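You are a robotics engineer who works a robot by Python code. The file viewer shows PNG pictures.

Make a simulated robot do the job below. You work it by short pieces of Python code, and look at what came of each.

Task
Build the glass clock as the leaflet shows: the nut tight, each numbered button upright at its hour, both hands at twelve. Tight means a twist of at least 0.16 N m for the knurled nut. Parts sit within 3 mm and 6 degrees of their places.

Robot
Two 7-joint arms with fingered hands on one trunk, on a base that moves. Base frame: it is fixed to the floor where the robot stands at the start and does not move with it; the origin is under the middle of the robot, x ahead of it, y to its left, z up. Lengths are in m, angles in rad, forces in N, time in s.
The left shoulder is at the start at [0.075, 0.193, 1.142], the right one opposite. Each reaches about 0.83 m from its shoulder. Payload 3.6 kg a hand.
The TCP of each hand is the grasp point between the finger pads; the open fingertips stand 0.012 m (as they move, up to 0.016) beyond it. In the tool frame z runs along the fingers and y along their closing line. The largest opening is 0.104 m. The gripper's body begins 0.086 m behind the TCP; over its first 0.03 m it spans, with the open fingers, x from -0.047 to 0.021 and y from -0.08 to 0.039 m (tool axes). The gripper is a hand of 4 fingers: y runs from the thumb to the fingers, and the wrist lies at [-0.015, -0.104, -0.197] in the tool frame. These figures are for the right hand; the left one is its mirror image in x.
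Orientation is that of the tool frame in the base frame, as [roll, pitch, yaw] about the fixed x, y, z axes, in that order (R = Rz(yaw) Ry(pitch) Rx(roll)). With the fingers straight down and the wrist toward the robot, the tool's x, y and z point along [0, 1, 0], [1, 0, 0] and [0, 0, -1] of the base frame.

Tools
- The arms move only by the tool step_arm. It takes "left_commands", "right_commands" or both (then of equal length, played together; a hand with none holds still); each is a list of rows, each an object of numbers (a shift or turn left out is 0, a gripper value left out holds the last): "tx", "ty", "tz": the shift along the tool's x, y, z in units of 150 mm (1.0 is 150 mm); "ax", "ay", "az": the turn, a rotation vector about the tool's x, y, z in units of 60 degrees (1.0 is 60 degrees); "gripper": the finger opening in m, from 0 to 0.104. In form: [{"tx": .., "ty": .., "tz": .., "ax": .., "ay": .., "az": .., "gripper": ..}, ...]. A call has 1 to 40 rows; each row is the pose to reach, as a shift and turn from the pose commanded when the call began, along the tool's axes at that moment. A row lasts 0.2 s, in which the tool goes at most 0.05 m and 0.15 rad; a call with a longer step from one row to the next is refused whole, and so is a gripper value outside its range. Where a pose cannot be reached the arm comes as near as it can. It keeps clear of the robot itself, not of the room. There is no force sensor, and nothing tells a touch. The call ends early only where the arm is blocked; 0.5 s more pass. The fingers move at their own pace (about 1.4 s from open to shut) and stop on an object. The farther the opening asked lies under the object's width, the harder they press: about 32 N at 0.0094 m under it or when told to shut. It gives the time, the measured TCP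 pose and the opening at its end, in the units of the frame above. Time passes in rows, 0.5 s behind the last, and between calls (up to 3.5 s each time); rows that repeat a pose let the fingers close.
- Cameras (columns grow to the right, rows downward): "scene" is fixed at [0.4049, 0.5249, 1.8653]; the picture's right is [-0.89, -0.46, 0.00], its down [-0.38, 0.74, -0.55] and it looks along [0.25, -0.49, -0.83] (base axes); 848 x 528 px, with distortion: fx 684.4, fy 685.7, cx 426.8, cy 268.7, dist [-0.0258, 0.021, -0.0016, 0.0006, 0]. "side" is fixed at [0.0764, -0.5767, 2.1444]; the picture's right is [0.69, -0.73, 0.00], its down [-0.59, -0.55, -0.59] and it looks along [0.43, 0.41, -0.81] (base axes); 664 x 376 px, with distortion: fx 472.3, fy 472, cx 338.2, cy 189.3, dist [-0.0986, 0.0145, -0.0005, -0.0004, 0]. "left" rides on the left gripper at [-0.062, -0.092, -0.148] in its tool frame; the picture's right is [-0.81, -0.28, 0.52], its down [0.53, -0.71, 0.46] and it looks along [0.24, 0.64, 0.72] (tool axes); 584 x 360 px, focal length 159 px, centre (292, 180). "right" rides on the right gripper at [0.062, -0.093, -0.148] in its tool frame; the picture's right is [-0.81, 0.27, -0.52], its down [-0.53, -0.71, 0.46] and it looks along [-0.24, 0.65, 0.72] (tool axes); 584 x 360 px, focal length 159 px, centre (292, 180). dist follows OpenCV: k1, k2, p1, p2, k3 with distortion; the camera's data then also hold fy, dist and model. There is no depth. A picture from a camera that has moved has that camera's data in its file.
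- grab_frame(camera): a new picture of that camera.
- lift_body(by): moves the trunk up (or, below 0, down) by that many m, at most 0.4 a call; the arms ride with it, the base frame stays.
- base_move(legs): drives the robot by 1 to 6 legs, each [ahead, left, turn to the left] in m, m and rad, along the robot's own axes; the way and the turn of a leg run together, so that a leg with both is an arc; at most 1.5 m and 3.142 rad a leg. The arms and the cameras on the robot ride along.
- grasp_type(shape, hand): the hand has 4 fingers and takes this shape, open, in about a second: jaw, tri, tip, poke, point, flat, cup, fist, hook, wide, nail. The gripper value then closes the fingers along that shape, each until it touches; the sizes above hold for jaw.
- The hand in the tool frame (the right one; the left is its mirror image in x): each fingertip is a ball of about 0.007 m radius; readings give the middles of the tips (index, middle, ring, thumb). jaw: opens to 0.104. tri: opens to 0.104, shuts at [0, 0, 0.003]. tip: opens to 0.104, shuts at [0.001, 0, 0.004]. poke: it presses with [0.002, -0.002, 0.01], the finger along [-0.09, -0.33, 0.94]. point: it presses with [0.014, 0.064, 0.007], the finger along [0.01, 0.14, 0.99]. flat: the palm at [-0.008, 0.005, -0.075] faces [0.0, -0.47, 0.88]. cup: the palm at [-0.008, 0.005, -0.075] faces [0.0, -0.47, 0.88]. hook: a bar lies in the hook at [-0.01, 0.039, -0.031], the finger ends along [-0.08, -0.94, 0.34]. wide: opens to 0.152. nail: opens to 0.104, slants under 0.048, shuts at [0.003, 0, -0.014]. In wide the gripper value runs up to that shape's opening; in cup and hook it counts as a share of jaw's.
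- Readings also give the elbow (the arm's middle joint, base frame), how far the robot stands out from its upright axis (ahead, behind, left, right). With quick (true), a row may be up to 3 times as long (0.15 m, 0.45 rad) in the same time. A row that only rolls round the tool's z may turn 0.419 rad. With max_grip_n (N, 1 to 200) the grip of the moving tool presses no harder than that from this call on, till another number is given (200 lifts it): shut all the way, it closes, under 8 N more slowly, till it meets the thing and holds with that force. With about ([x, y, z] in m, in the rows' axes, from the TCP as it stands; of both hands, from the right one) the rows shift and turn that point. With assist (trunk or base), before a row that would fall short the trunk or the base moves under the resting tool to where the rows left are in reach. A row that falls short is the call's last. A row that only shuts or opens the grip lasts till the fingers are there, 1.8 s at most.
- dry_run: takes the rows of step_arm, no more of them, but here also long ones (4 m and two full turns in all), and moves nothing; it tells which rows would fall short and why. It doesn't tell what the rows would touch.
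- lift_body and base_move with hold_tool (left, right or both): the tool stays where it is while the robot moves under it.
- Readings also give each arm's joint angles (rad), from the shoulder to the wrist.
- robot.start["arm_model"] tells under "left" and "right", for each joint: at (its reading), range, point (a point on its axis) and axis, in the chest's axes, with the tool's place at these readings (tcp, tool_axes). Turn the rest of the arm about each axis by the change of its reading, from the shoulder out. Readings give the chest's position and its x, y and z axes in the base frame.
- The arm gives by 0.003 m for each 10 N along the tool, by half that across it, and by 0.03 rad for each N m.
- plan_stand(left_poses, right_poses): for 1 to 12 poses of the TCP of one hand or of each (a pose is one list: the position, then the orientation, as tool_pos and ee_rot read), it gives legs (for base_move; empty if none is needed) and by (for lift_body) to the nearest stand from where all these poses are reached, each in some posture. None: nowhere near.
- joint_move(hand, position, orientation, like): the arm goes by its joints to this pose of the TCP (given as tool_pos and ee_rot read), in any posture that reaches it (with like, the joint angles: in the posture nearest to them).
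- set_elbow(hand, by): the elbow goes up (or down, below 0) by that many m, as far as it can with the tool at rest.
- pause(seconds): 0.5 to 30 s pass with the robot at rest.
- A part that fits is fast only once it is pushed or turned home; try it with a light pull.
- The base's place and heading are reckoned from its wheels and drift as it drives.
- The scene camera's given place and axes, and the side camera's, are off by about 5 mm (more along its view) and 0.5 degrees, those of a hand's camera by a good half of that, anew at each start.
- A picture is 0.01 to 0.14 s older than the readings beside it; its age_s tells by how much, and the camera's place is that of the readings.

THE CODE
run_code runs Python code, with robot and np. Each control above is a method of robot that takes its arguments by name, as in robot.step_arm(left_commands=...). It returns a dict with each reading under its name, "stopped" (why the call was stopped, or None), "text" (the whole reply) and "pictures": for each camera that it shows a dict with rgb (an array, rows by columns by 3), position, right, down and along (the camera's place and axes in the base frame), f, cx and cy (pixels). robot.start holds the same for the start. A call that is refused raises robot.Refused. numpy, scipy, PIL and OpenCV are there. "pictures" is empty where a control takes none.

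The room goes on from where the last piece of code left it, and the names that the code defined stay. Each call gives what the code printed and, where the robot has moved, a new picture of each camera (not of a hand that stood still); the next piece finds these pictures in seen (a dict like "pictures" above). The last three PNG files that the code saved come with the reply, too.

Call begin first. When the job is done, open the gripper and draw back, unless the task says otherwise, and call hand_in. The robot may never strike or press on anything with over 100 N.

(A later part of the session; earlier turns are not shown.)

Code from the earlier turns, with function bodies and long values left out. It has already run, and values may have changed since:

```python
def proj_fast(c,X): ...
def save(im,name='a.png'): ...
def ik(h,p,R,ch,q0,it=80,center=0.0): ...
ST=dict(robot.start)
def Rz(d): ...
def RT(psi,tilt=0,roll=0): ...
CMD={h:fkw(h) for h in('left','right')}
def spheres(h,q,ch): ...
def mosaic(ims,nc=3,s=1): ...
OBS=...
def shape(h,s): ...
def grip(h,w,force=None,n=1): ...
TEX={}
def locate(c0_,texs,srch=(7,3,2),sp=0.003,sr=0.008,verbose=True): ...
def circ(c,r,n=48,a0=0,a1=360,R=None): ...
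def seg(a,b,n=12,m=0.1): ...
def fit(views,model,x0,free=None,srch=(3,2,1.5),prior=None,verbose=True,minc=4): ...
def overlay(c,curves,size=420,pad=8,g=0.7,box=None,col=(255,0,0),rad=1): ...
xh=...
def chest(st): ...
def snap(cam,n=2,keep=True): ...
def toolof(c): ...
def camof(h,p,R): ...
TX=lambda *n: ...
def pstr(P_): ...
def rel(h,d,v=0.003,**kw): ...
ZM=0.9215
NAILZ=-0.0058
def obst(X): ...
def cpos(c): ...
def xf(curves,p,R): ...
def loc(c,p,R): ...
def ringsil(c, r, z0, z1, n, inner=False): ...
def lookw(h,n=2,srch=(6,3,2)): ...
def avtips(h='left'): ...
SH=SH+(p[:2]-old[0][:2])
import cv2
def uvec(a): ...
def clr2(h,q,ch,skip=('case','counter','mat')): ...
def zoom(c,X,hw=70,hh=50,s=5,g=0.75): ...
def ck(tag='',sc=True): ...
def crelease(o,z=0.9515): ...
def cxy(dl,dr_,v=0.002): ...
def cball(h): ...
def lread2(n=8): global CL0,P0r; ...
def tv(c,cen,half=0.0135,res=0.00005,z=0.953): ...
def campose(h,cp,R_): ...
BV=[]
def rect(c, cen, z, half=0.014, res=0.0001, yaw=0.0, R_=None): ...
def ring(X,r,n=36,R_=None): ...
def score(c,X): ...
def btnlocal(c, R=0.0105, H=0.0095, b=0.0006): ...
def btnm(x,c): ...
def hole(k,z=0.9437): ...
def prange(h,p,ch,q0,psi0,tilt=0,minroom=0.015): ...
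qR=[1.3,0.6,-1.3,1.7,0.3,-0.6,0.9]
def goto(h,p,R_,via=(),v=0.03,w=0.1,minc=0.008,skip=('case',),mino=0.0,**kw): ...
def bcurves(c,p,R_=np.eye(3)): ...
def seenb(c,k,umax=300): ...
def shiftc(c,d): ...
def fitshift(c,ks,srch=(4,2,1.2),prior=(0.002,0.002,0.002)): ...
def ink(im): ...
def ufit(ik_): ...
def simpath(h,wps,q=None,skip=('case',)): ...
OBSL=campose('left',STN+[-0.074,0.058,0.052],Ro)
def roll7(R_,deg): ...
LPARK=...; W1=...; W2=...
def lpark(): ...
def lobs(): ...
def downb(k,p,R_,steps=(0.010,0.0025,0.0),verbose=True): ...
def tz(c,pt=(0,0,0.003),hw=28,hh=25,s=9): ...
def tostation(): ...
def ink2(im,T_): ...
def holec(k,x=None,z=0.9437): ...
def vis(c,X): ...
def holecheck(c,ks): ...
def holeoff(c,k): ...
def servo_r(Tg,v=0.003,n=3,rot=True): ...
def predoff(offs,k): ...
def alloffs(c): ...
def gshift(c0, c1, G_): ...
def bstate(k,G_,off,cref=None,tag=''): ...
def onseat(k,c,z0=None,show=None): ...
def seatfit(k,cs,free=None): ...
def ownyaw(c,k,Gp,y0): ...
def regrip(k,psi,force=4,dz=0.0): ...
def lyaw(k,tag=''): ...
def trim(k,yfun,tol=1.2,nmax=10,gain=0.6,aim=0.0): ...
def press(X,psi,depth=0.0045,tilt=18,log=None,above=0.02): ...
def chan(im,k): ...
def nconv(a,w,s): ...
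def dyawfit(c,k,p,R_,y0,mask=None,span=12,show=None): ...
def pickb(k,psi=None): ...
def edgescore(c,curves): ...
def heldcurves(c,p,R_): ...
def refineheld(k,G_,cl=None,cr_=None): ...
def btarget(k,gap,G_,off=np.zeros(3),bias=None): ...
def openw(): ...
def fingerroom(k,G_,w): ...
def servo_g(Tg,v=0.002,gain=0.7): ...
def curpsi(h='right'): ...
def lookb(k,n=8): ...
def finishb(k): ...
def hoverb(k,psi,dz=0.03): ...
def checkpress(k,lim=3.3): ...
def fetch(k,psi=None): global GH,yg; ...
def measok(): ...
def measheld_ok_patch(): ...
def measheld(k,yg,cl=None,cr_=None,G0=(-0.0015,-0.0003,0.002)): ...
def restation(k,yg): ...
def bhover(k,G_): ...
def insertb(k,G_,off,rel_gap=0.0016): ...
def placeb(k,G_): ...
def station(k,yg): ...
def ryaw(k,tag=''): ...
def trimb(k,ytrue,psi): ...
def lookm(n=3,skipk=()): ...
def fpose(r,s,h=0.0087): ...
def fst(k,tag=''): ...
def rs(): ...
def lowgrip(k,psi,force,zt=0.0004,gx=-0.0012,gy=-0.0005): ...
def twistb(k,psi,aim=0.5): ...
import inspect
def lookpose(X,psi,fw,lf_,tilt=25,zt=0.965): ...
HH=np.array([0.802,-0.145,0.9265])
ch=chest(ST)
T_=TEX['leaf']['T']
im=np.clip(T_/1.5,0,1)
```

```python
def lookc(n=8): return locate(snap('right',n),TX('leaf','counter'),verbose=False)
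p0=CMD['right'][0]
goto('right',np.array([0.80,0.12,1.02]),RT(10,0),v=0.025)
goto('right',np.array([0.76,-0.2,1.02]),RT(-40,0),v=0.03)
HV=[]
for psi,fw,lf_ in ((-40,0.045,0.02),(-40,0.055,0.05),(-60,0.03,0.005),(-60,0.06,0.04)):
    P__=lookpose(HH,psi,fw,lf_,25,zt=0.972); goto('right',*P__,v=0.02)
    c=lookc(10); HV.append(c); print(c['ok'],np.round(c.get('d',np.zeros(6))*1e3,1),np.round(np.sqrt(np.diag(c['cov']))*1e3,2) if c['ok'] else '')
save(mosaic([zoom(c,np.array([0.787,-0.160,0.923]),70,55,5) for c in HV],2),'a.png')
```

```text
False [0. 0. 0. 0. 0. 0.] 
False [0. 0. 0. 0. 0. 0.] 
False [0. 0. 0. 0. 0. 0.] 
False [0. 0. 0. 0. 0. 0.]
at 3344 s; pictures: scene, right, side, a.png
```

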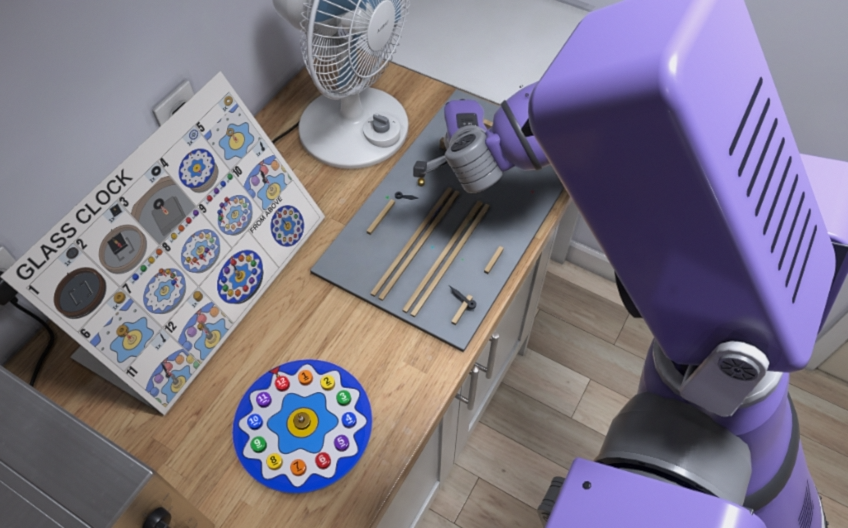

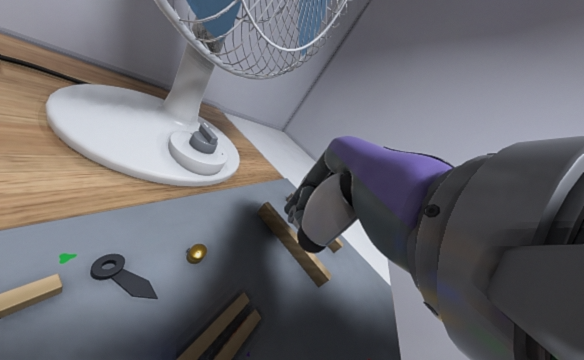

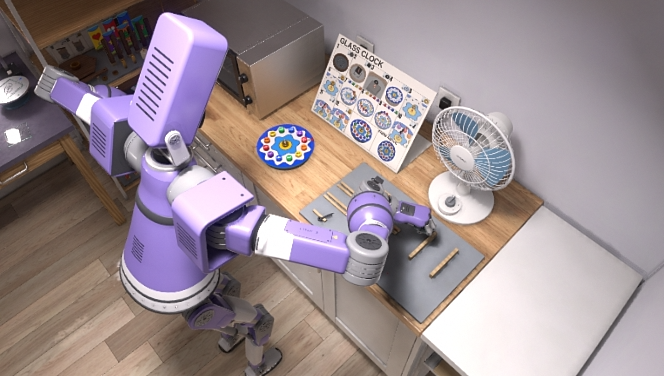

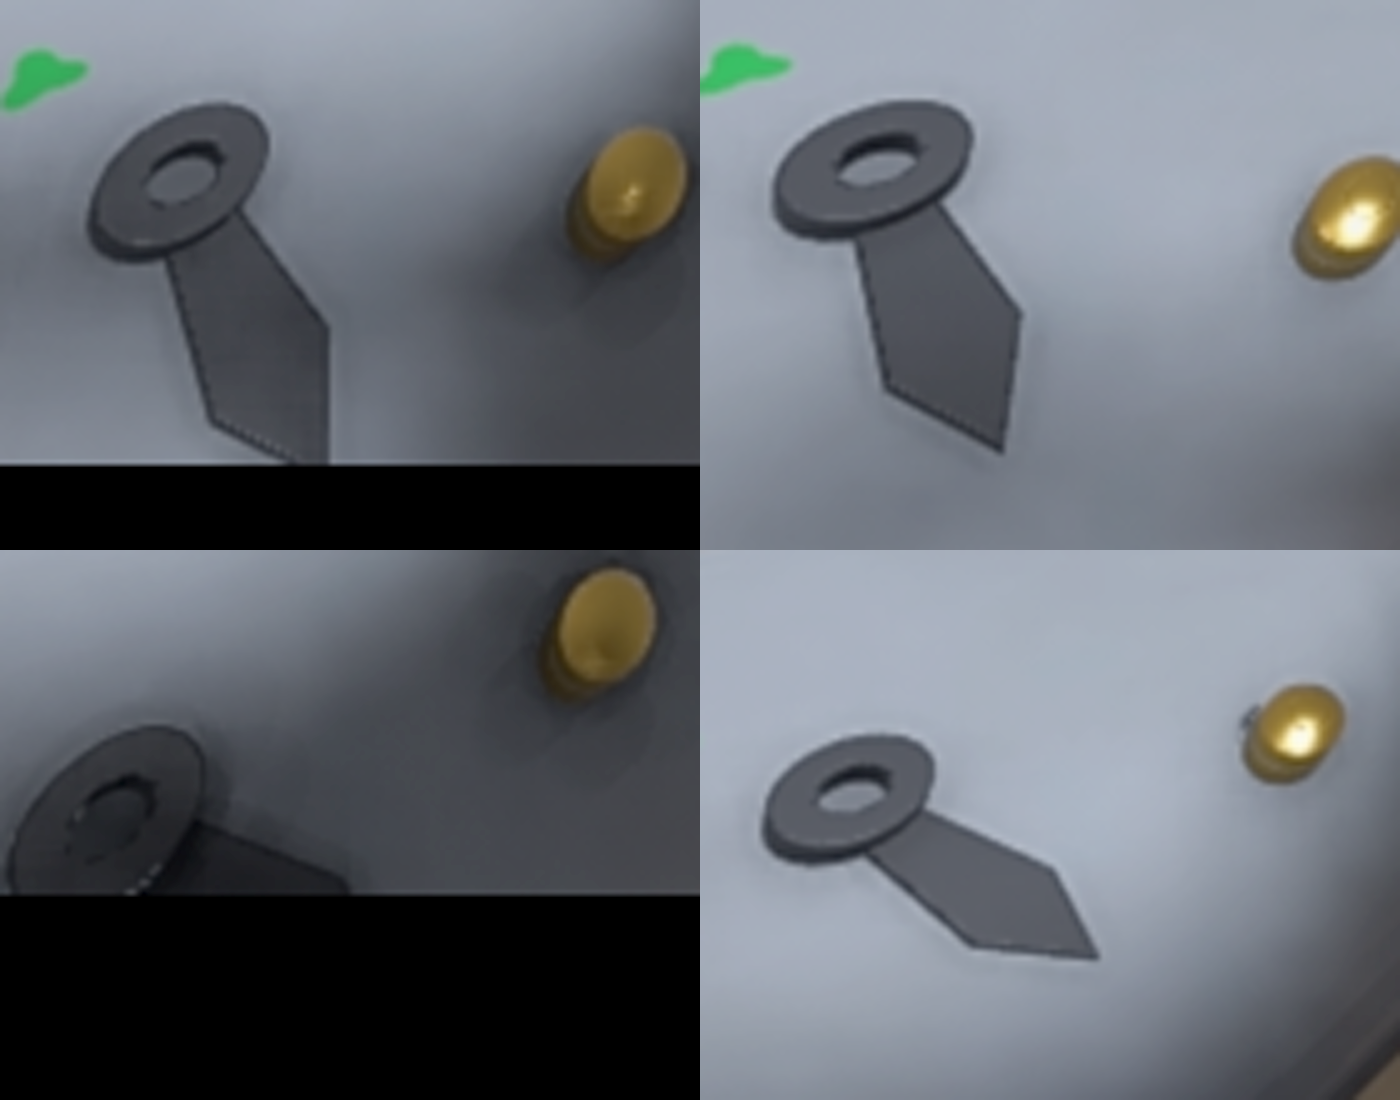

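```python
ims=[np.clip(rect(c,[0.79,-0.152],ZM+0.002,0.03,0.00015,0),0,255).astype(np.uint8) for c in HV+[BV[4],BV[5]]]
save(mosaic(ims,3),'a.png')
```

```text
at 3344 s; pictures: a.png
```

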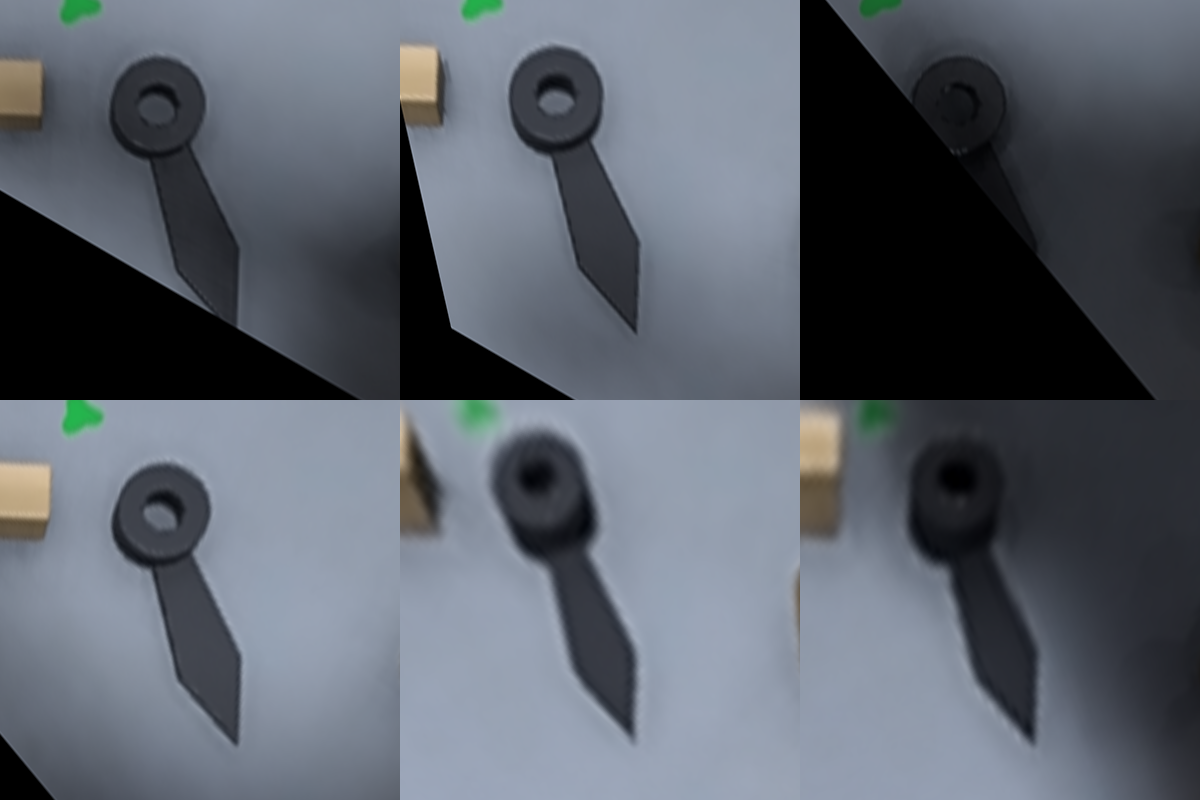

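```python
def handcurves(cl,s,parts='ohb',nb=10):
    # cl: camera in local frame (x along the blade, z=0 at hub bottom); s: r0,r1,h,zb,w0,L1,w1,L2,tb
    r0,r1,h,zb,w0,L1,w1,L2,tb=s; cp=cpos(cl); out=[]
    if 'o' in parts:
        X,T=ringsil(cl,r0,0,h,48); a=np.abs(np.degrees(np.arctan2(X[:,1],X[:,0]))); low=X[:,2]<h/2
        X[(a<26)&low,2]=zb; out.append((X,T))
    if 'h' in parts:
        X,T=circ([0,0,h],r1,24); out.append((X,T))
    if 'b' in parts:
        xs=r0+0.002; ws=w0+(w1-w0)*xs/L1
        for sg in (-1,1):
            for A,B in (((xs,sg*ws),(L1,sg*w1)),((L1,sg*w1),(L2,0))):
                A=np.array(A);B=np.array(B); t=B-A; nrm=sg*np.array([-t[1],t[0]]); z=zb-tb if nrm@(cp[:2]-(A+B)/2)>0 else zb
                out.append(seg(np.r_[A,z],np.r_[B,z],nb,0.08))
    return out
VW=[HV[0],HV[1],HV[3],BV[4],BV[5]]
for i,c in enumerate(VW): c['idx']=i
def mh(x,c):
    i=c['idx']; p=np.array([x[10+2*i],x[11+2*i],ZM]); R=Rz(x[9]*1e3)
    return xf(handcurves(loc(c,p,R),x[:9]),p,R)
def px2(u,v): return [0.79+(200-v)*0.00015,-0.152-(u-200)*0.00015]
x0=[0.007,0.0031,0.004,0.001,0.0022,0.025,0.0049,0.037,0.001,-0.1615]+px2(157,107)+px2(156,98)+px2(162,113)+px2(146,97)+px2(156,97)
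x=fit(VW,mh,x0,srch=(4,3,2,1.5),prior=[0.001,0.001,0.002,0.0005,0.001,0.002,0.001,0.002,0.0002,0.003]+[0.003]*10)
save(mosaic([overlay(c,mh(x,c),size=450) for c in VW],3),'a.png')
SHH=x[:9].copy(); print(np.round(SHH*1e3,2))
```

```text
fit [0.00693, 0.00292, 0.0045, 0.00103, 0.00243, 0.02363, 0.005, 0.03626, 0.00108, -0.16038, 0.8035, -0.14548, 0.80455, -0.14543, 0.8023, -0.14599, 0.8048, -0.14407, 0.80432, -0.14527] sd(mm) [0.02 0.02 0.09 0.1  0.06 0.1  0.03 0.12 0.12 0.06 0.04 0.02 0.05 0.02 0.05 0.03 0.12 0.06 0.11 0.05] res 0.08 n 546
[ 6.93  2.92  4.5   1.03  2.43 23.63  5.   36.26  1.08]
at 3344 s; pictures: a.png
```

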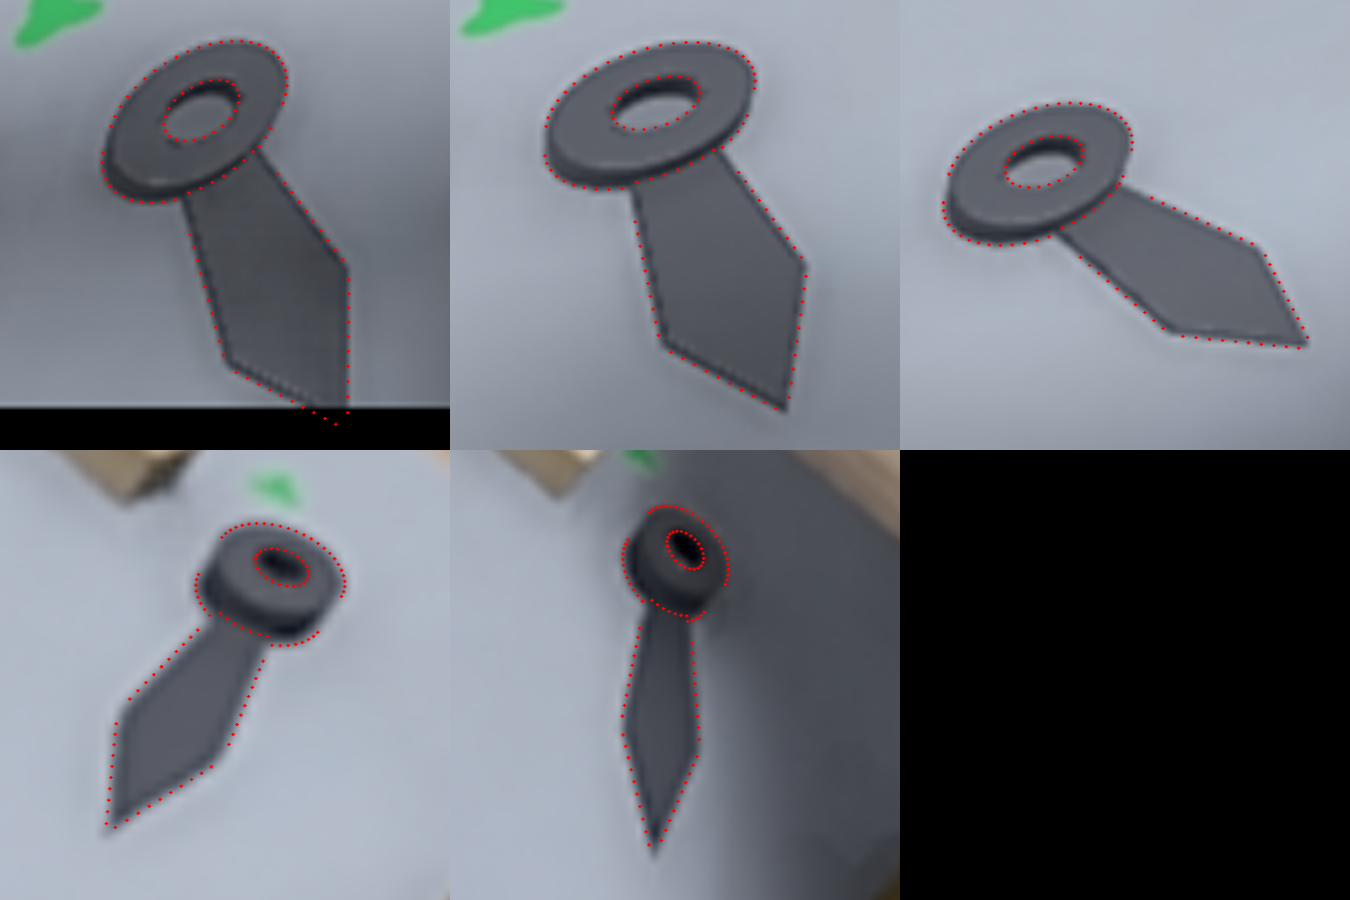

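```python
HHP=np.array([0.8036,-0.1456,ZM]); HHY=-160.4
rel('right',[0,0,0.03],0.01)
goto('right',HHP+[0,0,0.06],RT(-55,0),v=0.02)
shape('right','nail'); 
for w in (0.034,0.024,0.014):
    grip('right',w,force=5,n=5); print(w,ST['right_grip_width'],np.round(avtips('right')*1e3,1).tolist())
grip('right',0.024,n=5)
print(NAILZ, ST['right_joint angles'])
c=snap('right',6); save(tz(c,(0,0,-0.006),50,40,8),'a.png')
```

```text
0.034 0.0349 [[3.1, 25.4, -14.3], [-8.7, -4.3, -47.3], [-24.5, -6.9, -55.4], [1.7, -25.9, -15.8]]
0.024 0.0238 [[3.2, 18.5, -13.4], [-8.8, -3.9, -47.0], [-24.5, -6.9, -55.4], [1.8, -20.0, -14.2]]
0.014 0.0146 [[3.0, 14.3, -14.3], [-8.8, -3.9, -47.0], [-24.5, -6.9, -55.4], [2.6, -15.2, -15.2]]
-0.0058 [1.709, 0.887, -1.716, 1.651, 0.831, -1.485, 1.843]
at 3356 s; pictures: scene, right, side, a.png
```

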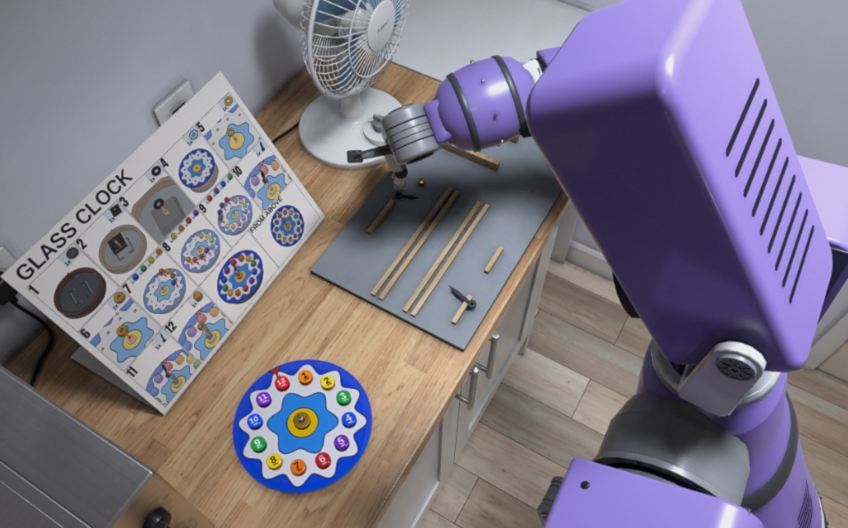

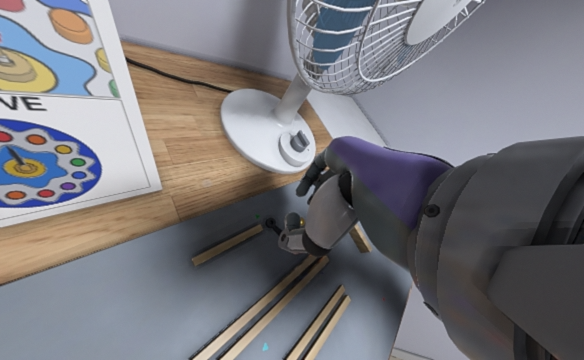

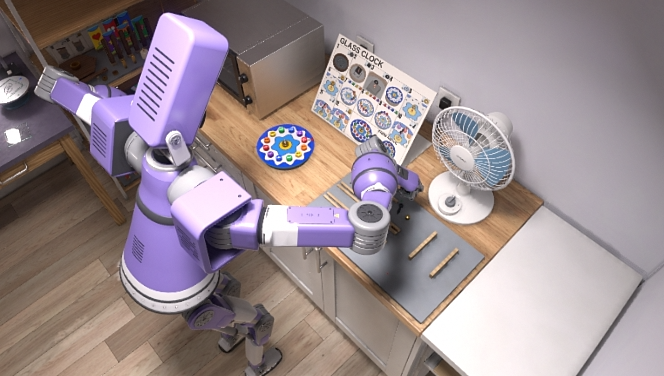

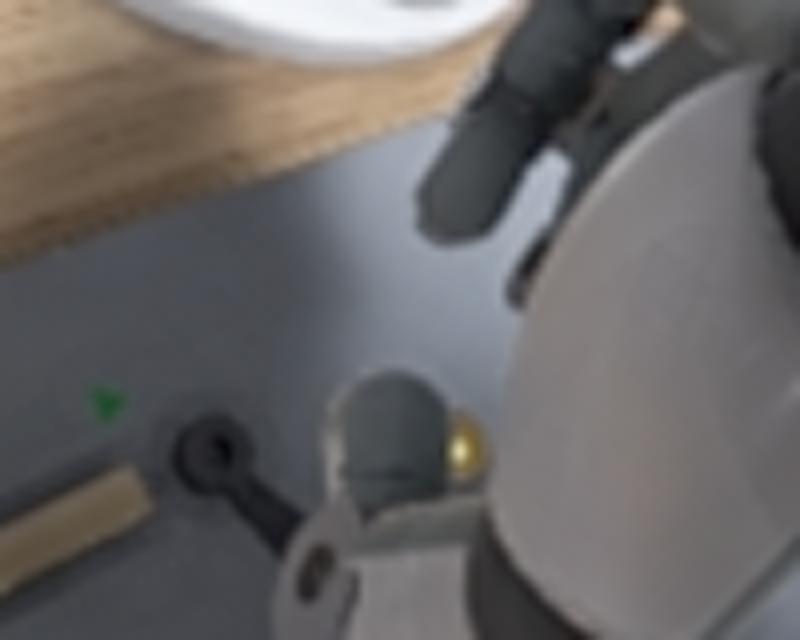

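```python
def hmodel(s,parts='ohb'):
    def m(x,c):
        p=x[:3]; R=Rz(x[3]*1e3); return xf(handcurves(loc(c,p,R),s,parts),p,R)
    return m
def occl(c,h='right',rad=(0.009,0.009),ext=0.03):
    # mask of own fingers near the tips
    T_=toolof(c); tp=avtips(h); m=np.zeros(c['rgb'].shape[:2],np.uint8)
    for i,sg,r in ((0,1,rad[0]),(3,-1,rad[1])):
        for t in np.linspace(0,ext,8):
            X=T_[0]+T_[1]@(tp[i]+t*np.array([0,sg*0.75,-0.66])); uv=proj_fast(c,np.array([X]))[0]
            rr=np.linalg.norm(proj_fast(c,np.array([X+r*np.array(c['down'])]))[0]-uv)
            cv2.circle(m,(int(round(uv[0])),int(round(uv[1]))),int(round(rr)),1,-1)
    c['occ']=m>0; return c
OFFN=np.array([0.0025,-0.0006,NAILZ])
R_=RT(-52,0); 
def nailpose(X,R_,dz=0): return (np.array(X)+[0,0,dz]-R_@OFFN,R_)
goto('right',*nailpose(HHP,R_,0.022),v=0.01)
c=occl(snap('right',6)); mH=hmodel(SHH); xh=fit([c],mH,np.r_[HHP,HHY*1e-3],free=[0,1,3],prior=[0.003,0.003,0.001,0.003])
T_=toolof(c); print(T_[1].T@(xh[:3]-T_[0])*1e3)
save(np.hstack([overlay(c,mH(xh,c),size=500,pad=25),overlay(c,[],size=500,box=(290,215,90))]),'a.png')
```

```text
Traceback (most recent call last):
  File "code398", line 17, in <module>
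    goto('right',*nailpose(HHP,R_,0.022),v=0.01)
    ~~~~^^^^^^^^^^^^^^^^^^^^^^^^^^^^^^^^^^^^^^^^
  File "code311", line 8, in goto
    if worst[0]<minc or wo[0]<mino: raise RuntimeError('clearance %s %s'%(worst,wo))
                                    ^^^^^^^^^^^^^^^^^^^^^^^^^^^^^^^^^^^^^^^^^^^^^^^^
RuntimeError: clearance (0.005, 'mat/fing') (0.555, 'upper/upper')
at 3356 s; pictures: none, as the robot has not moved
```

```python
goto('right',*nailpose(HHP,R_,0.022),v=0.01,skip=('case','mat'))
c=occl(snap('right',6)); mH=hmodel(SHH); xh=fit([c],mH,np.r_[HHP,HHY*1e-3],free=[0,1,3],prior=[0.003,0.003,0.001,0.003])
T_=toolof(c); print(T_[1].T@(xh[:3]-T_[0])*1e3)
save(np.hstack([overlay(c,mH(xh,c),size=500,pad=25),overlay(c,[],size=500,box=(290,215,90))]),'a.png')
```

```text
fit [0.8028, -0.14595, 0.9215, -0.1604] sd(mm) [0.09 0.1  3.  ] res 0.1 n 43
[ 1.1048 -2.2124 17.8707]
at 3357 s; pictures: scene, right, side, a.png
```

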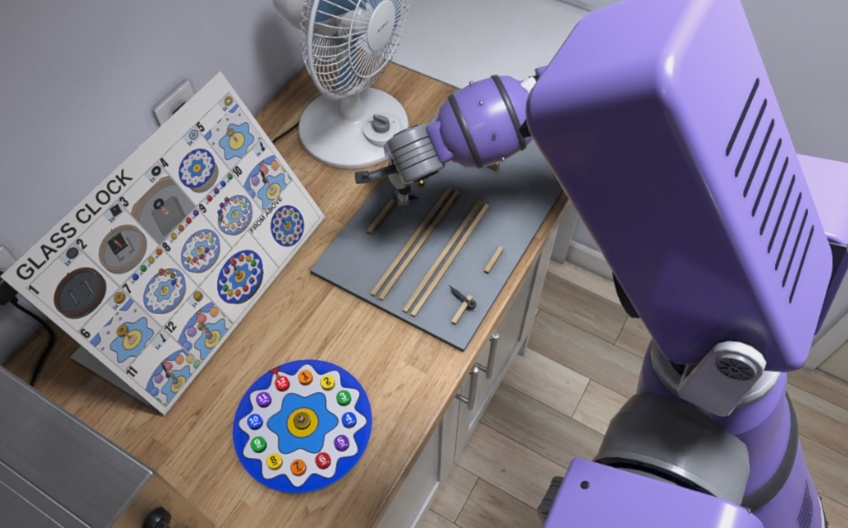

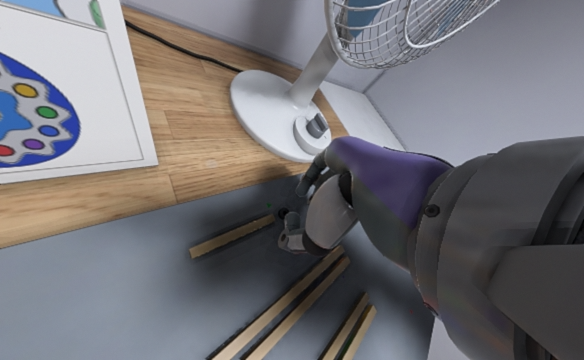

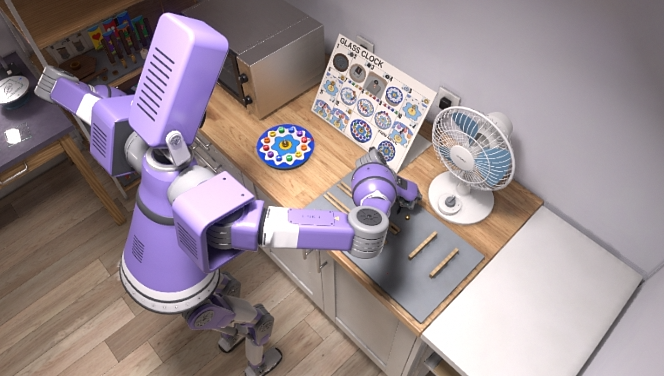

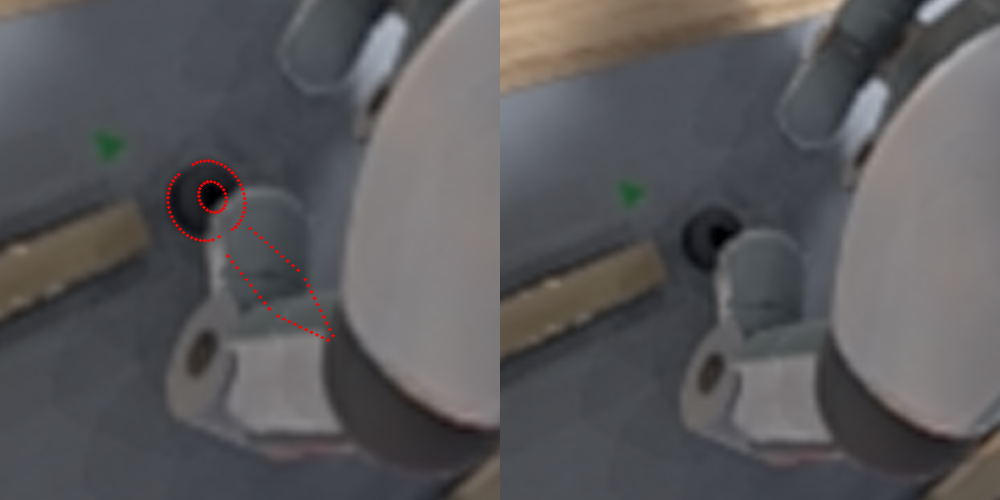

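```python
def hsee(xh,m,n=6,free=[0,1]):
    c=occl(snap('right',n)); x=fit([c],m,xh,free=free,prior=[0.003,0.003,0.001,0.003],verbose=False); T_=toolof(c)
    g=T_[1].T@(x[:3]-T_[0]); print('in tool',np.round(g*1e3,2),'res',round(fit.res,2),fit.n,'z',round(T_[0][2],4)); return c,x,g,T_
def hmove(g,T_,dz,gain=0.8,v=0.004,off=None):
    off=OFFN if off is None else off
    e=T_[1]@(g-off); rel('right',[gain*e[0],gain*e[1],e[2]+dz],v)
c,xh,g,T_=hsee(xh,mH); hmove(g,T_,0.010,1.0)
c,xh,g,T_=hsee(xh,mH); hmove(g,T_,0.004,0.7,0.002)
c,xh,g,T_=hsee(xh,mH)
save(np.hstack([overlay(c,mH(xh,c),size=500,pad=25),overlay(c,[],size=500,box=(290,215,90))]),'a.png')
```

```text
in tool [ 1.12 -2.28 17.87] res 0.08 43 z 0.9394
in tool [ 1.92 -0.62  3.73] res 0.17 55 z 0.9252
in tool [ 2.75 -0.88 -1.1 ] res 0.15 55 z 0.9204
at 3359 s; pictures: scene, right, side, a.png
```

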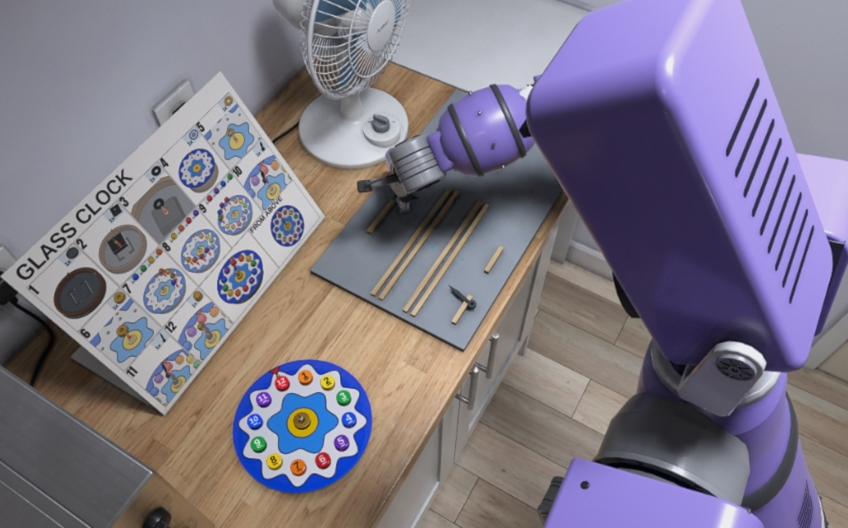

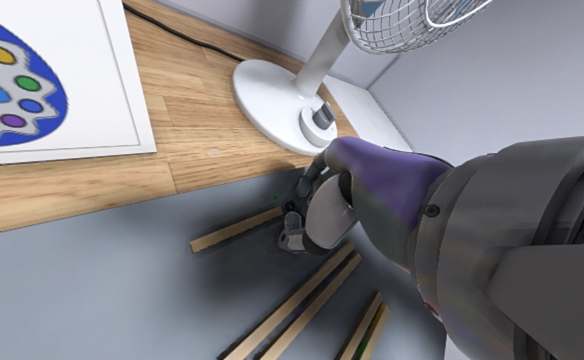

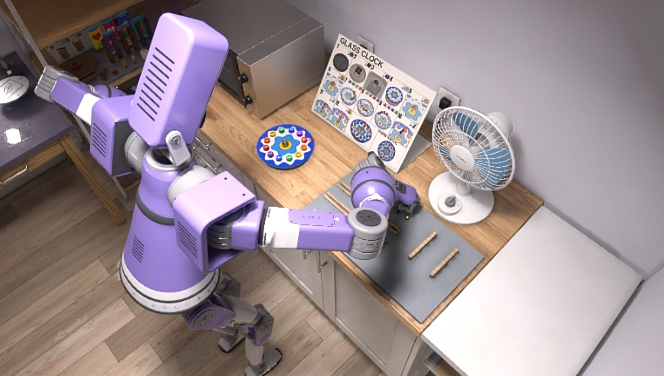

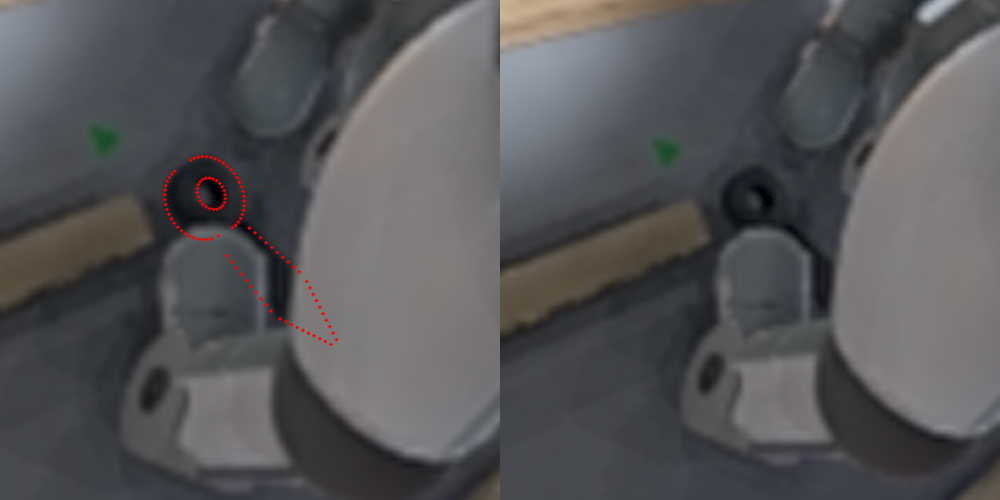

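```python
hmove(g,T_,0.001,0.6,0.0015); c,xh,g,T_=hsee(xh,mH); print(CMD['right'][0][2])
for i in range(2):
    rel('right',[0,0,-0.001],0.001); c,xh,g,T_=hsee(xh,mH); print(CMD['right'][0][2],np.round(avtips('right')[[0,3]]*1e3,1).tolist())
save(np.hstack([overlay(c,mH(xh,c),size=500,pad=25),overlay(c,[],size=500,box=(300,205,90))]),'a.png')
```

```text
in tool [ 2.46 -0.4  -4.64] res 0.17 66 z 0.9169
0.9148065487293684
in tool [ 2.65 -0.34 -5.57] res 0.11 58 z 0.9159
0.9138065487293684 [[2.2, 18.4, -13.6], [3.2, -20.2, -15.0]]
in tool [ 2.27 -0.29 -5.79] res 0.25 49 z 0.9157
0.9128065487293684 [[2.2, 18.4, -13.6], [3.2, -20.2, -15.0]]
at 3361 s; pictures: scene, right, side, a.png
```

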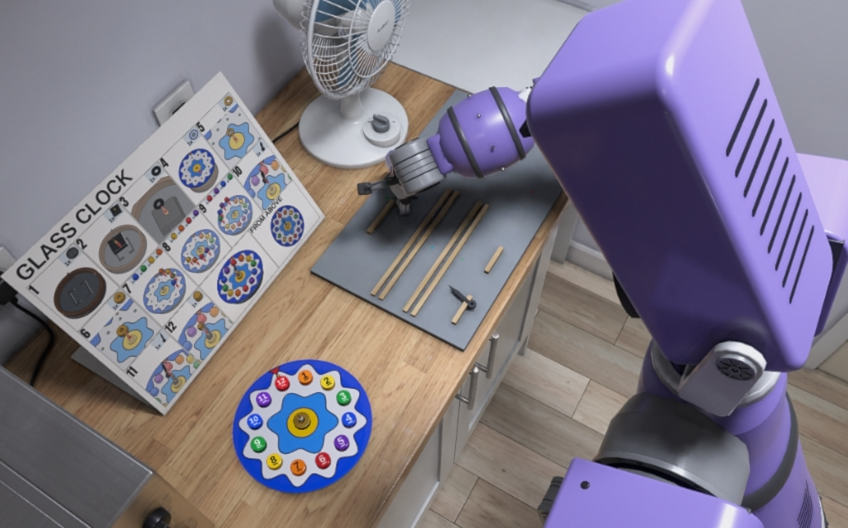

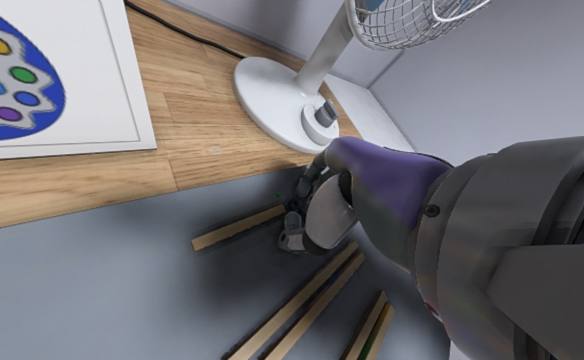

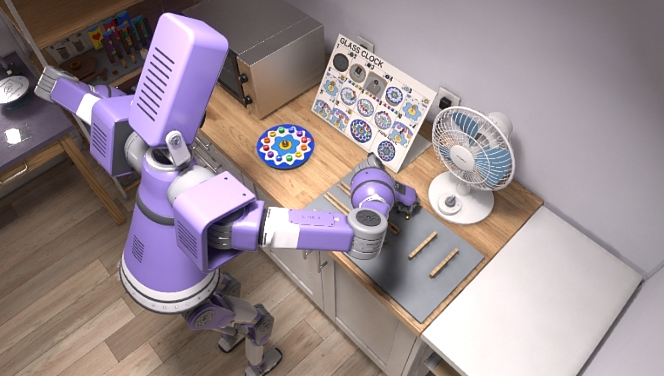

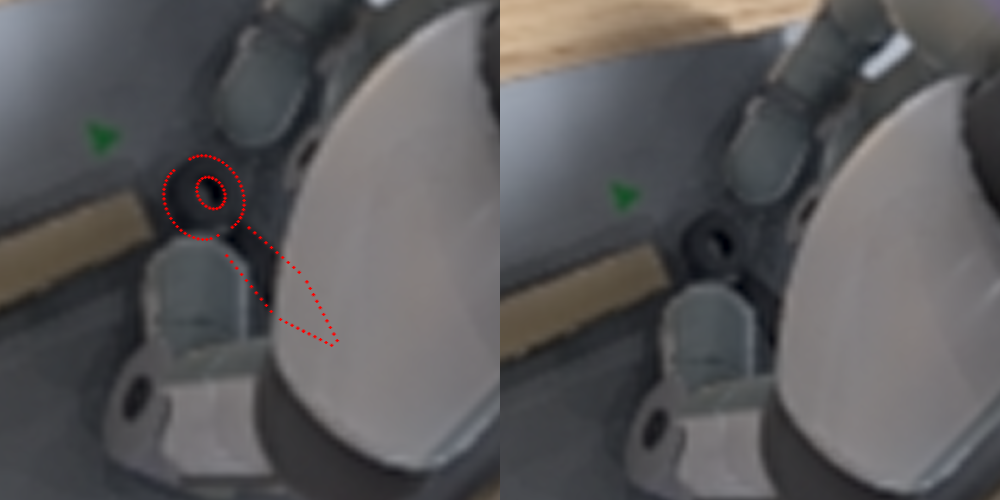

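```python
rel('right',[0,0,0.0006],0.001)
c0=snap('right',4); grip('right',0.0,force=5,n=3); print(ST['right_grip_width'],np.round(avtips('right')[[0,3]]*1e3,1).tolist())
c1=snap('right',6); rel('right',[0,0,0.008],0.004); c2=snap('right',6); print(ST['right_grip_width'])
rel('right',[0,0,0.012],0.008); c3=snap('right',6); print(ST['right_grip_width'],np.round(avtips('right')[[0,3]]*1e3,1).tolist())
save(mosaic([overlay(c_,[],size=450,box=(300,208,64),g=0.6) for c_ in (c0,c1,c2,c3)],2),'a.png')
```

```text
0.0073 [[4.5, 10.4, -12.5], [2.7, -14.5, -15.4]]
0.007
0.007 [[2.9, 9.1, -13.1], [2.7, -14.5, -15.4]]
at 3365 s; pictures: scene, right, side, a.png
```

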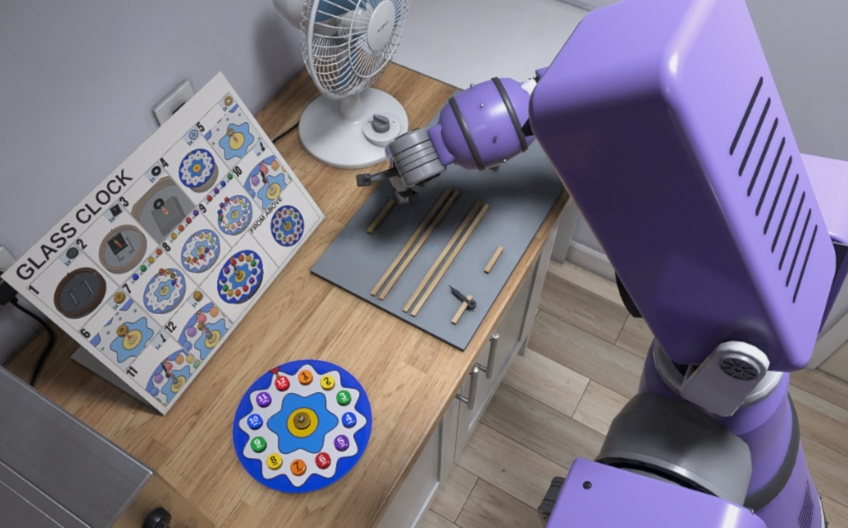

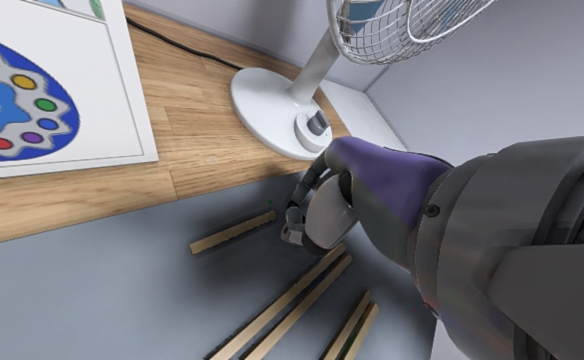

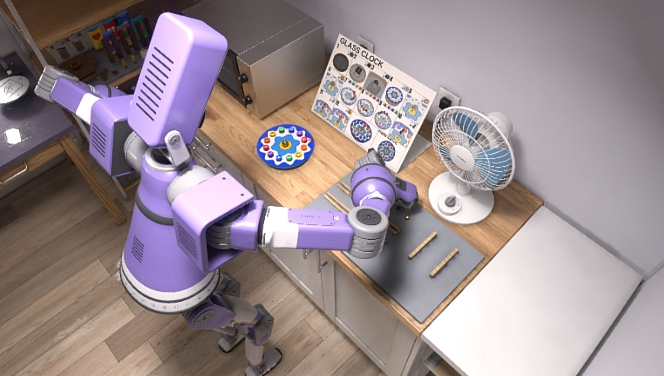

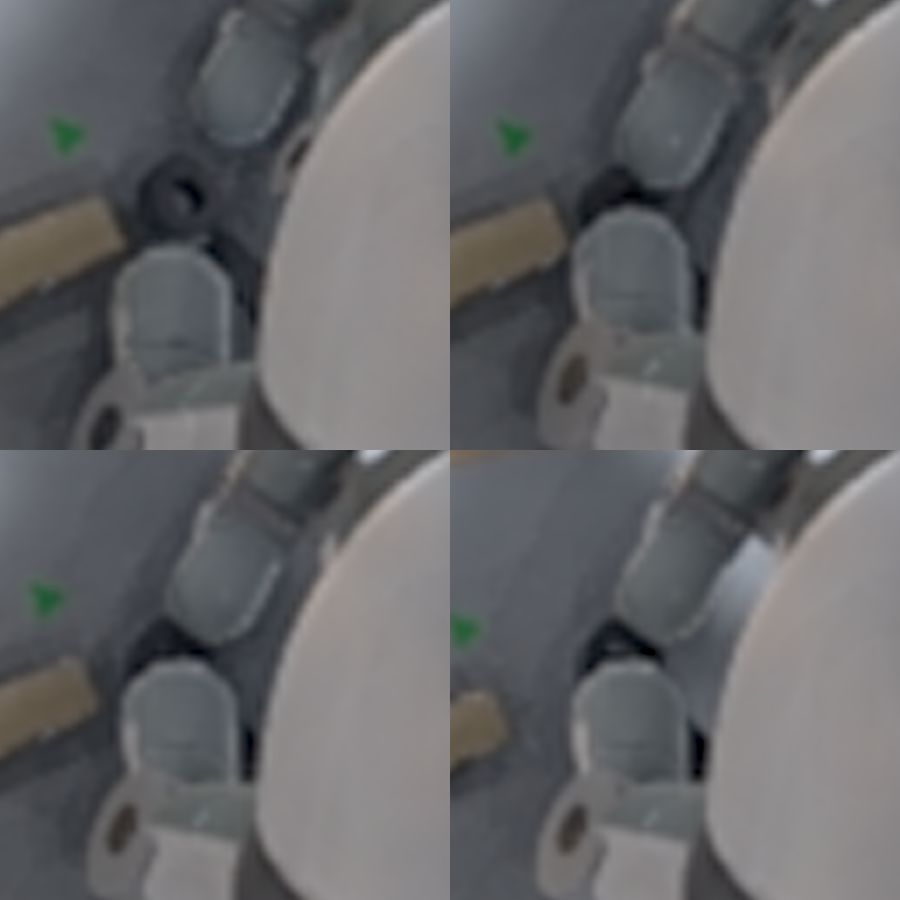

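```python
print(pstr(OBSL) if True else '', W1[0],W2[0],LPARK[0]); print(SH)
for nm_,P__ in (('OBSL',OBSL),('W1',W1),('W2',W2),('LP',LPARK)):
    R__=P__[1]; print(nm_,np.round(P__[0],3),'psi',round(np.degrees(np.arctan2(R__[1,1],R__[0,1]))),'zaxis',np.round(R__[:,2],2))
```

```text
[0.7851 0.3179 1.0395] yaw 75.00 tilt [ 45.33 -12.15] [0.72  0.375 1.025] [0.655 0.44  1.015] [0.62 0.6  1.03]
[0.7142 0.2904]
OBSL [0.785 0.318 1.039] psi -15 zaxis [ 0.79 -0.21 -0.57]
W1 [0.72  0.375 1.025] psi -15 zaxis [ 0.79 -0.21 -0.57]
W2 [0.655 0.44  1.015] psi -29 zaxis [ 0.82 -0.11 -0.56]
LP [0.62 0.6  1.03] psi -53 zaxis [ 0.88  0.12 -0.46]
at 3365 s; pictures: none, as the robot has not moved
```

```python
ch=chest(ST); 
SHT=np.r_[SH,0.965]
def rspheres(psi,zs=(0.950,0.975)):
    Y=[];r2=[]
    for z in zs:
        q,e,m=ik('right',np.r_[SH,z]-RT(psi,0)@np.array([0.0025,-0.002,0]),RT(psi,0),ch,np.array(qR),it=80,center=0.05)
        a,b,_=spheres('right',q,ch); Y.append(a); r2.append(b)
    print('right psi',psi,'e',round(e,4),'m',round(m,2),np.round(q,2),clr2('right',q,ch,('case',)))
    return np.vstack(Y),np.concatenate(r2)
Y,r2=rspheres(77)
qL0=np.array(ST['left_joint angles'])
def lsearch(Y,r2,azs,X=SHT,top=12,rs=(0.075,0.09,0.11),zs=(0.985,1.005,1.03)):
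    out=[]
    for az_ in azs:
     for r_ in rs:
      for z in zs:
        cp=np.r_[X[:2]+r_*uvec(az_)[:2],z]
        for dps in (10,25,40,55):
         for tilt in (40,55,70):
          for roll in (0,-20,20):
            psi=az_-180+dps; R__=RT(psi,tilt,roll); P__=campose('left',cp,R__); cc=camof('left',*P__)
            pts=np.array([X,X+[0,0,0.012],X-[0,0,0.01],X+0.036*uvec(-31)]); uv=proj_fast(cc,pts)
            if uv[:,0].min()<340 or uv[:,0].max()>560 or uv[:,1].max()>335 or uv[:,1].min()<30: continue
            if ((pts-cc['position'])@cc['along']).min()<0.02: continue
            # quick clearance with the hand's own spheres
            T=lambda v:P__[0]+R__@(np.array(v)*[-1,1,1])
            Xs=np.array([T([0.062,-0.093,-0.148]),T([-0.015,-0.02,-0.1]),T([-0.01,0.0,-0.04]),T([-0.015,-0.07,-0.15]),T([-0.015,-0.104,-0.197])]); rr=np.array([0.028,0.045,0.04,0.045,0.05])
            dd=(np.linalg.norm(Xs[:,None]-Y[None],axis=2)-rr[:,None]-r2[None]).min(); do=min((d-rr).min() for k,d in obst(Xs).items())
            if dd<0.018 or do<0.018: continue
            u=uvec(az_+90); s1=np.linalg.norm(np.diff(proj_fast(cc,np.array([X,X+0.001*u])),axis=0)); s2=np.linalg.norm(np.diff(proj_fast(cc,np.array([X,X+[0,0,0.001]])),axis=0))
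            out.append((round(np.sqrt(s1*s2),2),az_,r_,z,dps,tilt,roll,round(dd,3),round(do,3),np.round(uv[0]).tolist(),P__))
    out.sort(key=lambda t:-t[0]); res=[]
    for o_ in out:
        q,e,m=ik('left',*o_[-1],ch,qL0,it=60,center=0.05)
        if e>0.002 or m<0.12: continue
        A,ra,_=spheres('left',q,ch); dd=(np.linalg.norm(A[:,None]-Y[None],axis=2)-ra[:,None]-r2[None]).min(); do=clr2('left',q,ch,())
        if dd<0.015 or do[0]<0.015: continue
        res.append(o_); print(o_[:-1],round(m,2),round(dd,3),do)
        if len(res)>=top: break
    return res
LS=lsearch(Y,r2,(150,165,180))
```

```text
right psi 77 e 0.0 m 0.66 [ 1.7   0.26 -1.75  1.52  1.52 -0.71 -0.1 ] (0.07, 'counter/fing')
(np.float64(3.04), 180, 0.11, 1.03, 10, 55, 20, np.float64(0.031), np.float64(0.025), [528.0, 203.0]) 0.16 0.047 (0.02, 'oven/fing')
at 3365 s; pictures: none, as the robot has not moved
```

```python
def lsearch2(Y,r2,azr,X=SHT,N=6000,top=10,seed=0,rr_=(0.07,0.15),zr=(0.975,1.06),extra=None):
    rng=np.random.default_rng(seed); out=[]
    for _ in range(N):
        az_=rng.uniform(*azr); r_=rng.uniform(*rr_); z=rng.uniform(*zr); dps=rng.uniform(-15,60); tilt=rng.uniform(25,85); roll=rng.uniform(-40,45)
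        cp=np.r_[X[:2]+r_*uvec(az_)[:2],z]; psi=az_-180+dps; R__=RT(psi,tilt,roll); P__=campose('left',cp,R__); cc=camof('left',*P__)
        pts=np.array([X,X+[0,0,0.012],X-[0,0,0.01],X+0.036*uvec(-31),X+0.03*uvec(az_+90),X-0.03*uvec(az_+90)]); uv=proj_fast(cc,pts)
        if uv[:4,0].min()<335 or uv[:4,0].max()>540 or uv[:4,1].max()>330 or uv[:,1].min()<30 or uv[:,0].max()>580 or uv[:,0].min()<315: continue
        if ((pts-cc['position'])@cc['along']).min()<0.02: continue
        T=lambda v:P__[0]+R__@(np.array(v)*[-1,1,1])
        Xs=np.array([T([0.062,-0.093,-0.148]),T([-0.015,-0.02,-0.1]),T([-0.01,0.0,-0.04]),T([-0.015,-0.07,-0.15]),T([-0.015,-0.104,-0.197])]); rr=np.array([0.028,0.045,0.04,0.045,0.05])
        dd=(np.linalg.norm(Xs[:,None]-Y[None],axis=2)-rr[:,None]-r2[None]).min(); do=min((d-rr).min() for k,d in obst(Xs).items())
        if dd<0.018 or do<0.02: continue
        u=uvec(az_+90); s1=np.linalg.norm(np.diff(proj_fast(cc,np.array([X,X+0.001*u])),axis=0)); s2=np.linalg.norm(np.diff(proj_fast(cc,np.array([X,X+[0,0,0.001]])),axis=0))
        out.append((round(float(np.sqrt(s1*s2)),2),round(az_),round(r_,3),round(z,3),round(psi),round(tilt),round(roll),round(float(dd),3),round(float(do),3),np.round(uv[0]).tolist(),P__))
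    out.sort(key=lambda t:-t[0]); res=[]; print(len(out))
    for o_ in out[:150]:
        q,e,m=ik('left',*o_[-1],ch,qL0,it=60,center=0.05)
        if e>0.002 or m<0.15: continue
        A,ra,_=spheres('left',q,ch); dd=(np.linalg.norm(A[:,None]-Y[None],axis=2)-ra[:,None]-r2[None]).min(); do=clr2('left',q,ch,())
        if dd<0.018 or do[0]<0.02: continue
        res.append(o_); print(o_[:-1],round(m,2),round(dd,3),do,np.round(q,1))
        if len(res)>=top: break
    return res
print(qL0)
LS=lsearch2(Y,r2,(150,195),N=15000)
```

```text
[ 1.36   1.845 -2.082  1.991 -1.897 -0.951  2.505]
125
(2.56, 189, 0.146, 1.021, 5, 78, 15, 0.039, 0.032, [496.0, 305.0]) 0.22 0.057 (0.032, 'case/cam') [ 0.9  0.9 -1.5  2.2 -1.3 -1.8  1.6]
(2.56, 164, 0.14, 1.024, -29, 75, 24, 0.02, 0.03, [495.0, 302.0]) 0.41 0.048 (0.03, 'case/cam') [ 1.3  1.1 -1.9  2.1 -1.3 -1.4  2.1]
(2.46, 192, 0.128, 1.028, 62, 61, -33, 0.039, 0.029, [475.0, 290.0]) 0.21 0.041 (0.029, 'case/cam') [ 0.6  0.8 -1.1  2.1 -1.2 -1.8  1.8]
(2.41, 194, 0.13, 1.042, 3, 64, 24, 0.028, 0.043, [498.0, 281.0]) 0.18 0.03 (0.043, 'case/cam') [ 1.   0.9 -1.5  2.2 -1.  -1.8  1.4]
(2.38, 162, 0.149, 1.009, -24, 77, 22, 0.025, 0.024, [492.0, 271.0]) 0.45 0.057 (0.024, 'case/cam') [ 1.2  1.1 -1.9  2.1 -1.3 -1.5  2.2]
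(2.37, 181, 0.141, 1.013, 9, 75, 7, 0.029, 0.023, [482.0, 272.0]) 0.25 0.058 (0.023, 'case/cam') [ 1.   1.  -1.7  2.1 -1.2 -1.8  1.8]
(2.36, 190, 0.123, 1.035, -4, 59, 31, 0.02, 0.033, [492.0, 243.0]) 0.17 0.038 (0.033, 'case/cam') [ 1.1  0.9 -1.6  2.2 -0.9 -1.8  1.4]
(2.35, 186, 0.131, 1.025, 7, 56, 27, 0.037, 0.027, [497.0, 185.0]) 0.15 0.054 (0.027, 'case/cam') [ 0.8  0.9 -1.4  2.2 -0.9 -1.9  1.4]
(2.33, 173, 0.131, 1.053, 21, 62, -13, 0.024, 0.028, [484.0, 307.0]) 0.3 0.054 (0.022, 'oven/fing') [ 1.2  1.1 -1.8  2.2 -0.9 -1.6  2.1]
(2.23, 179, 0.134, 1.05, 34, 61, -21, 0.029, 0.036, [475.0, 302.0]) 0.27 0.052 (0.029, 'oven/fing') [ 1.1  1.  -1.7  2.2 -0.9 -1.7  2. ]
at 3365 s; pictures: none, as the robot has not moved
```

```python
OBS2=LS[8][-1]; OBS3=LS[5][-1]
rel('right',[0,0,0.99-CMD['right'][0][2]],0.012)
goto('right',np.r_[SH,0.992]-RT(77,0)@np.array([0.0025,-0.002,0]),RT(77,0),via=[(np.array([0.74,-0.03,0.995]),RT(-10,0)),(np.array([0.71,0.15,0.995]),RT(55,0))],v=0.02,w=0.07)
print(ST['right_grip_width'],ST['right_joint angles'])
print(pstr(OBS2))
goto('left',*OBS2,via=[(np.array([0.63,0.47,1.06]),OBS2[1]@np.eye(3))],skip=(),mino=0.01)
cl=lookw('left',8); cr_=lookw('right',8); print(cl['ok'],cr_['ok'])
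T_=toolof(cr_); X=T_[0]+T_[1]@np.array([0.0025,-0.002,-0.008])
save(np.hstack([zoom(cl,X,70,60,6),cv2.resize(tz(cr_,(0,0,-0.008)),(806,720))]),'a.png')
```

```text
0.007 [1.759, 0.257, -1.777, 1.525, 1.574, -0.705, -0.094]
[0.7462 0.3956 1.0596] yaw 98.97 tilt [50.71  5.1 ]
True True
at 3378 s; pictures: scene, right, left, side, a.png
```

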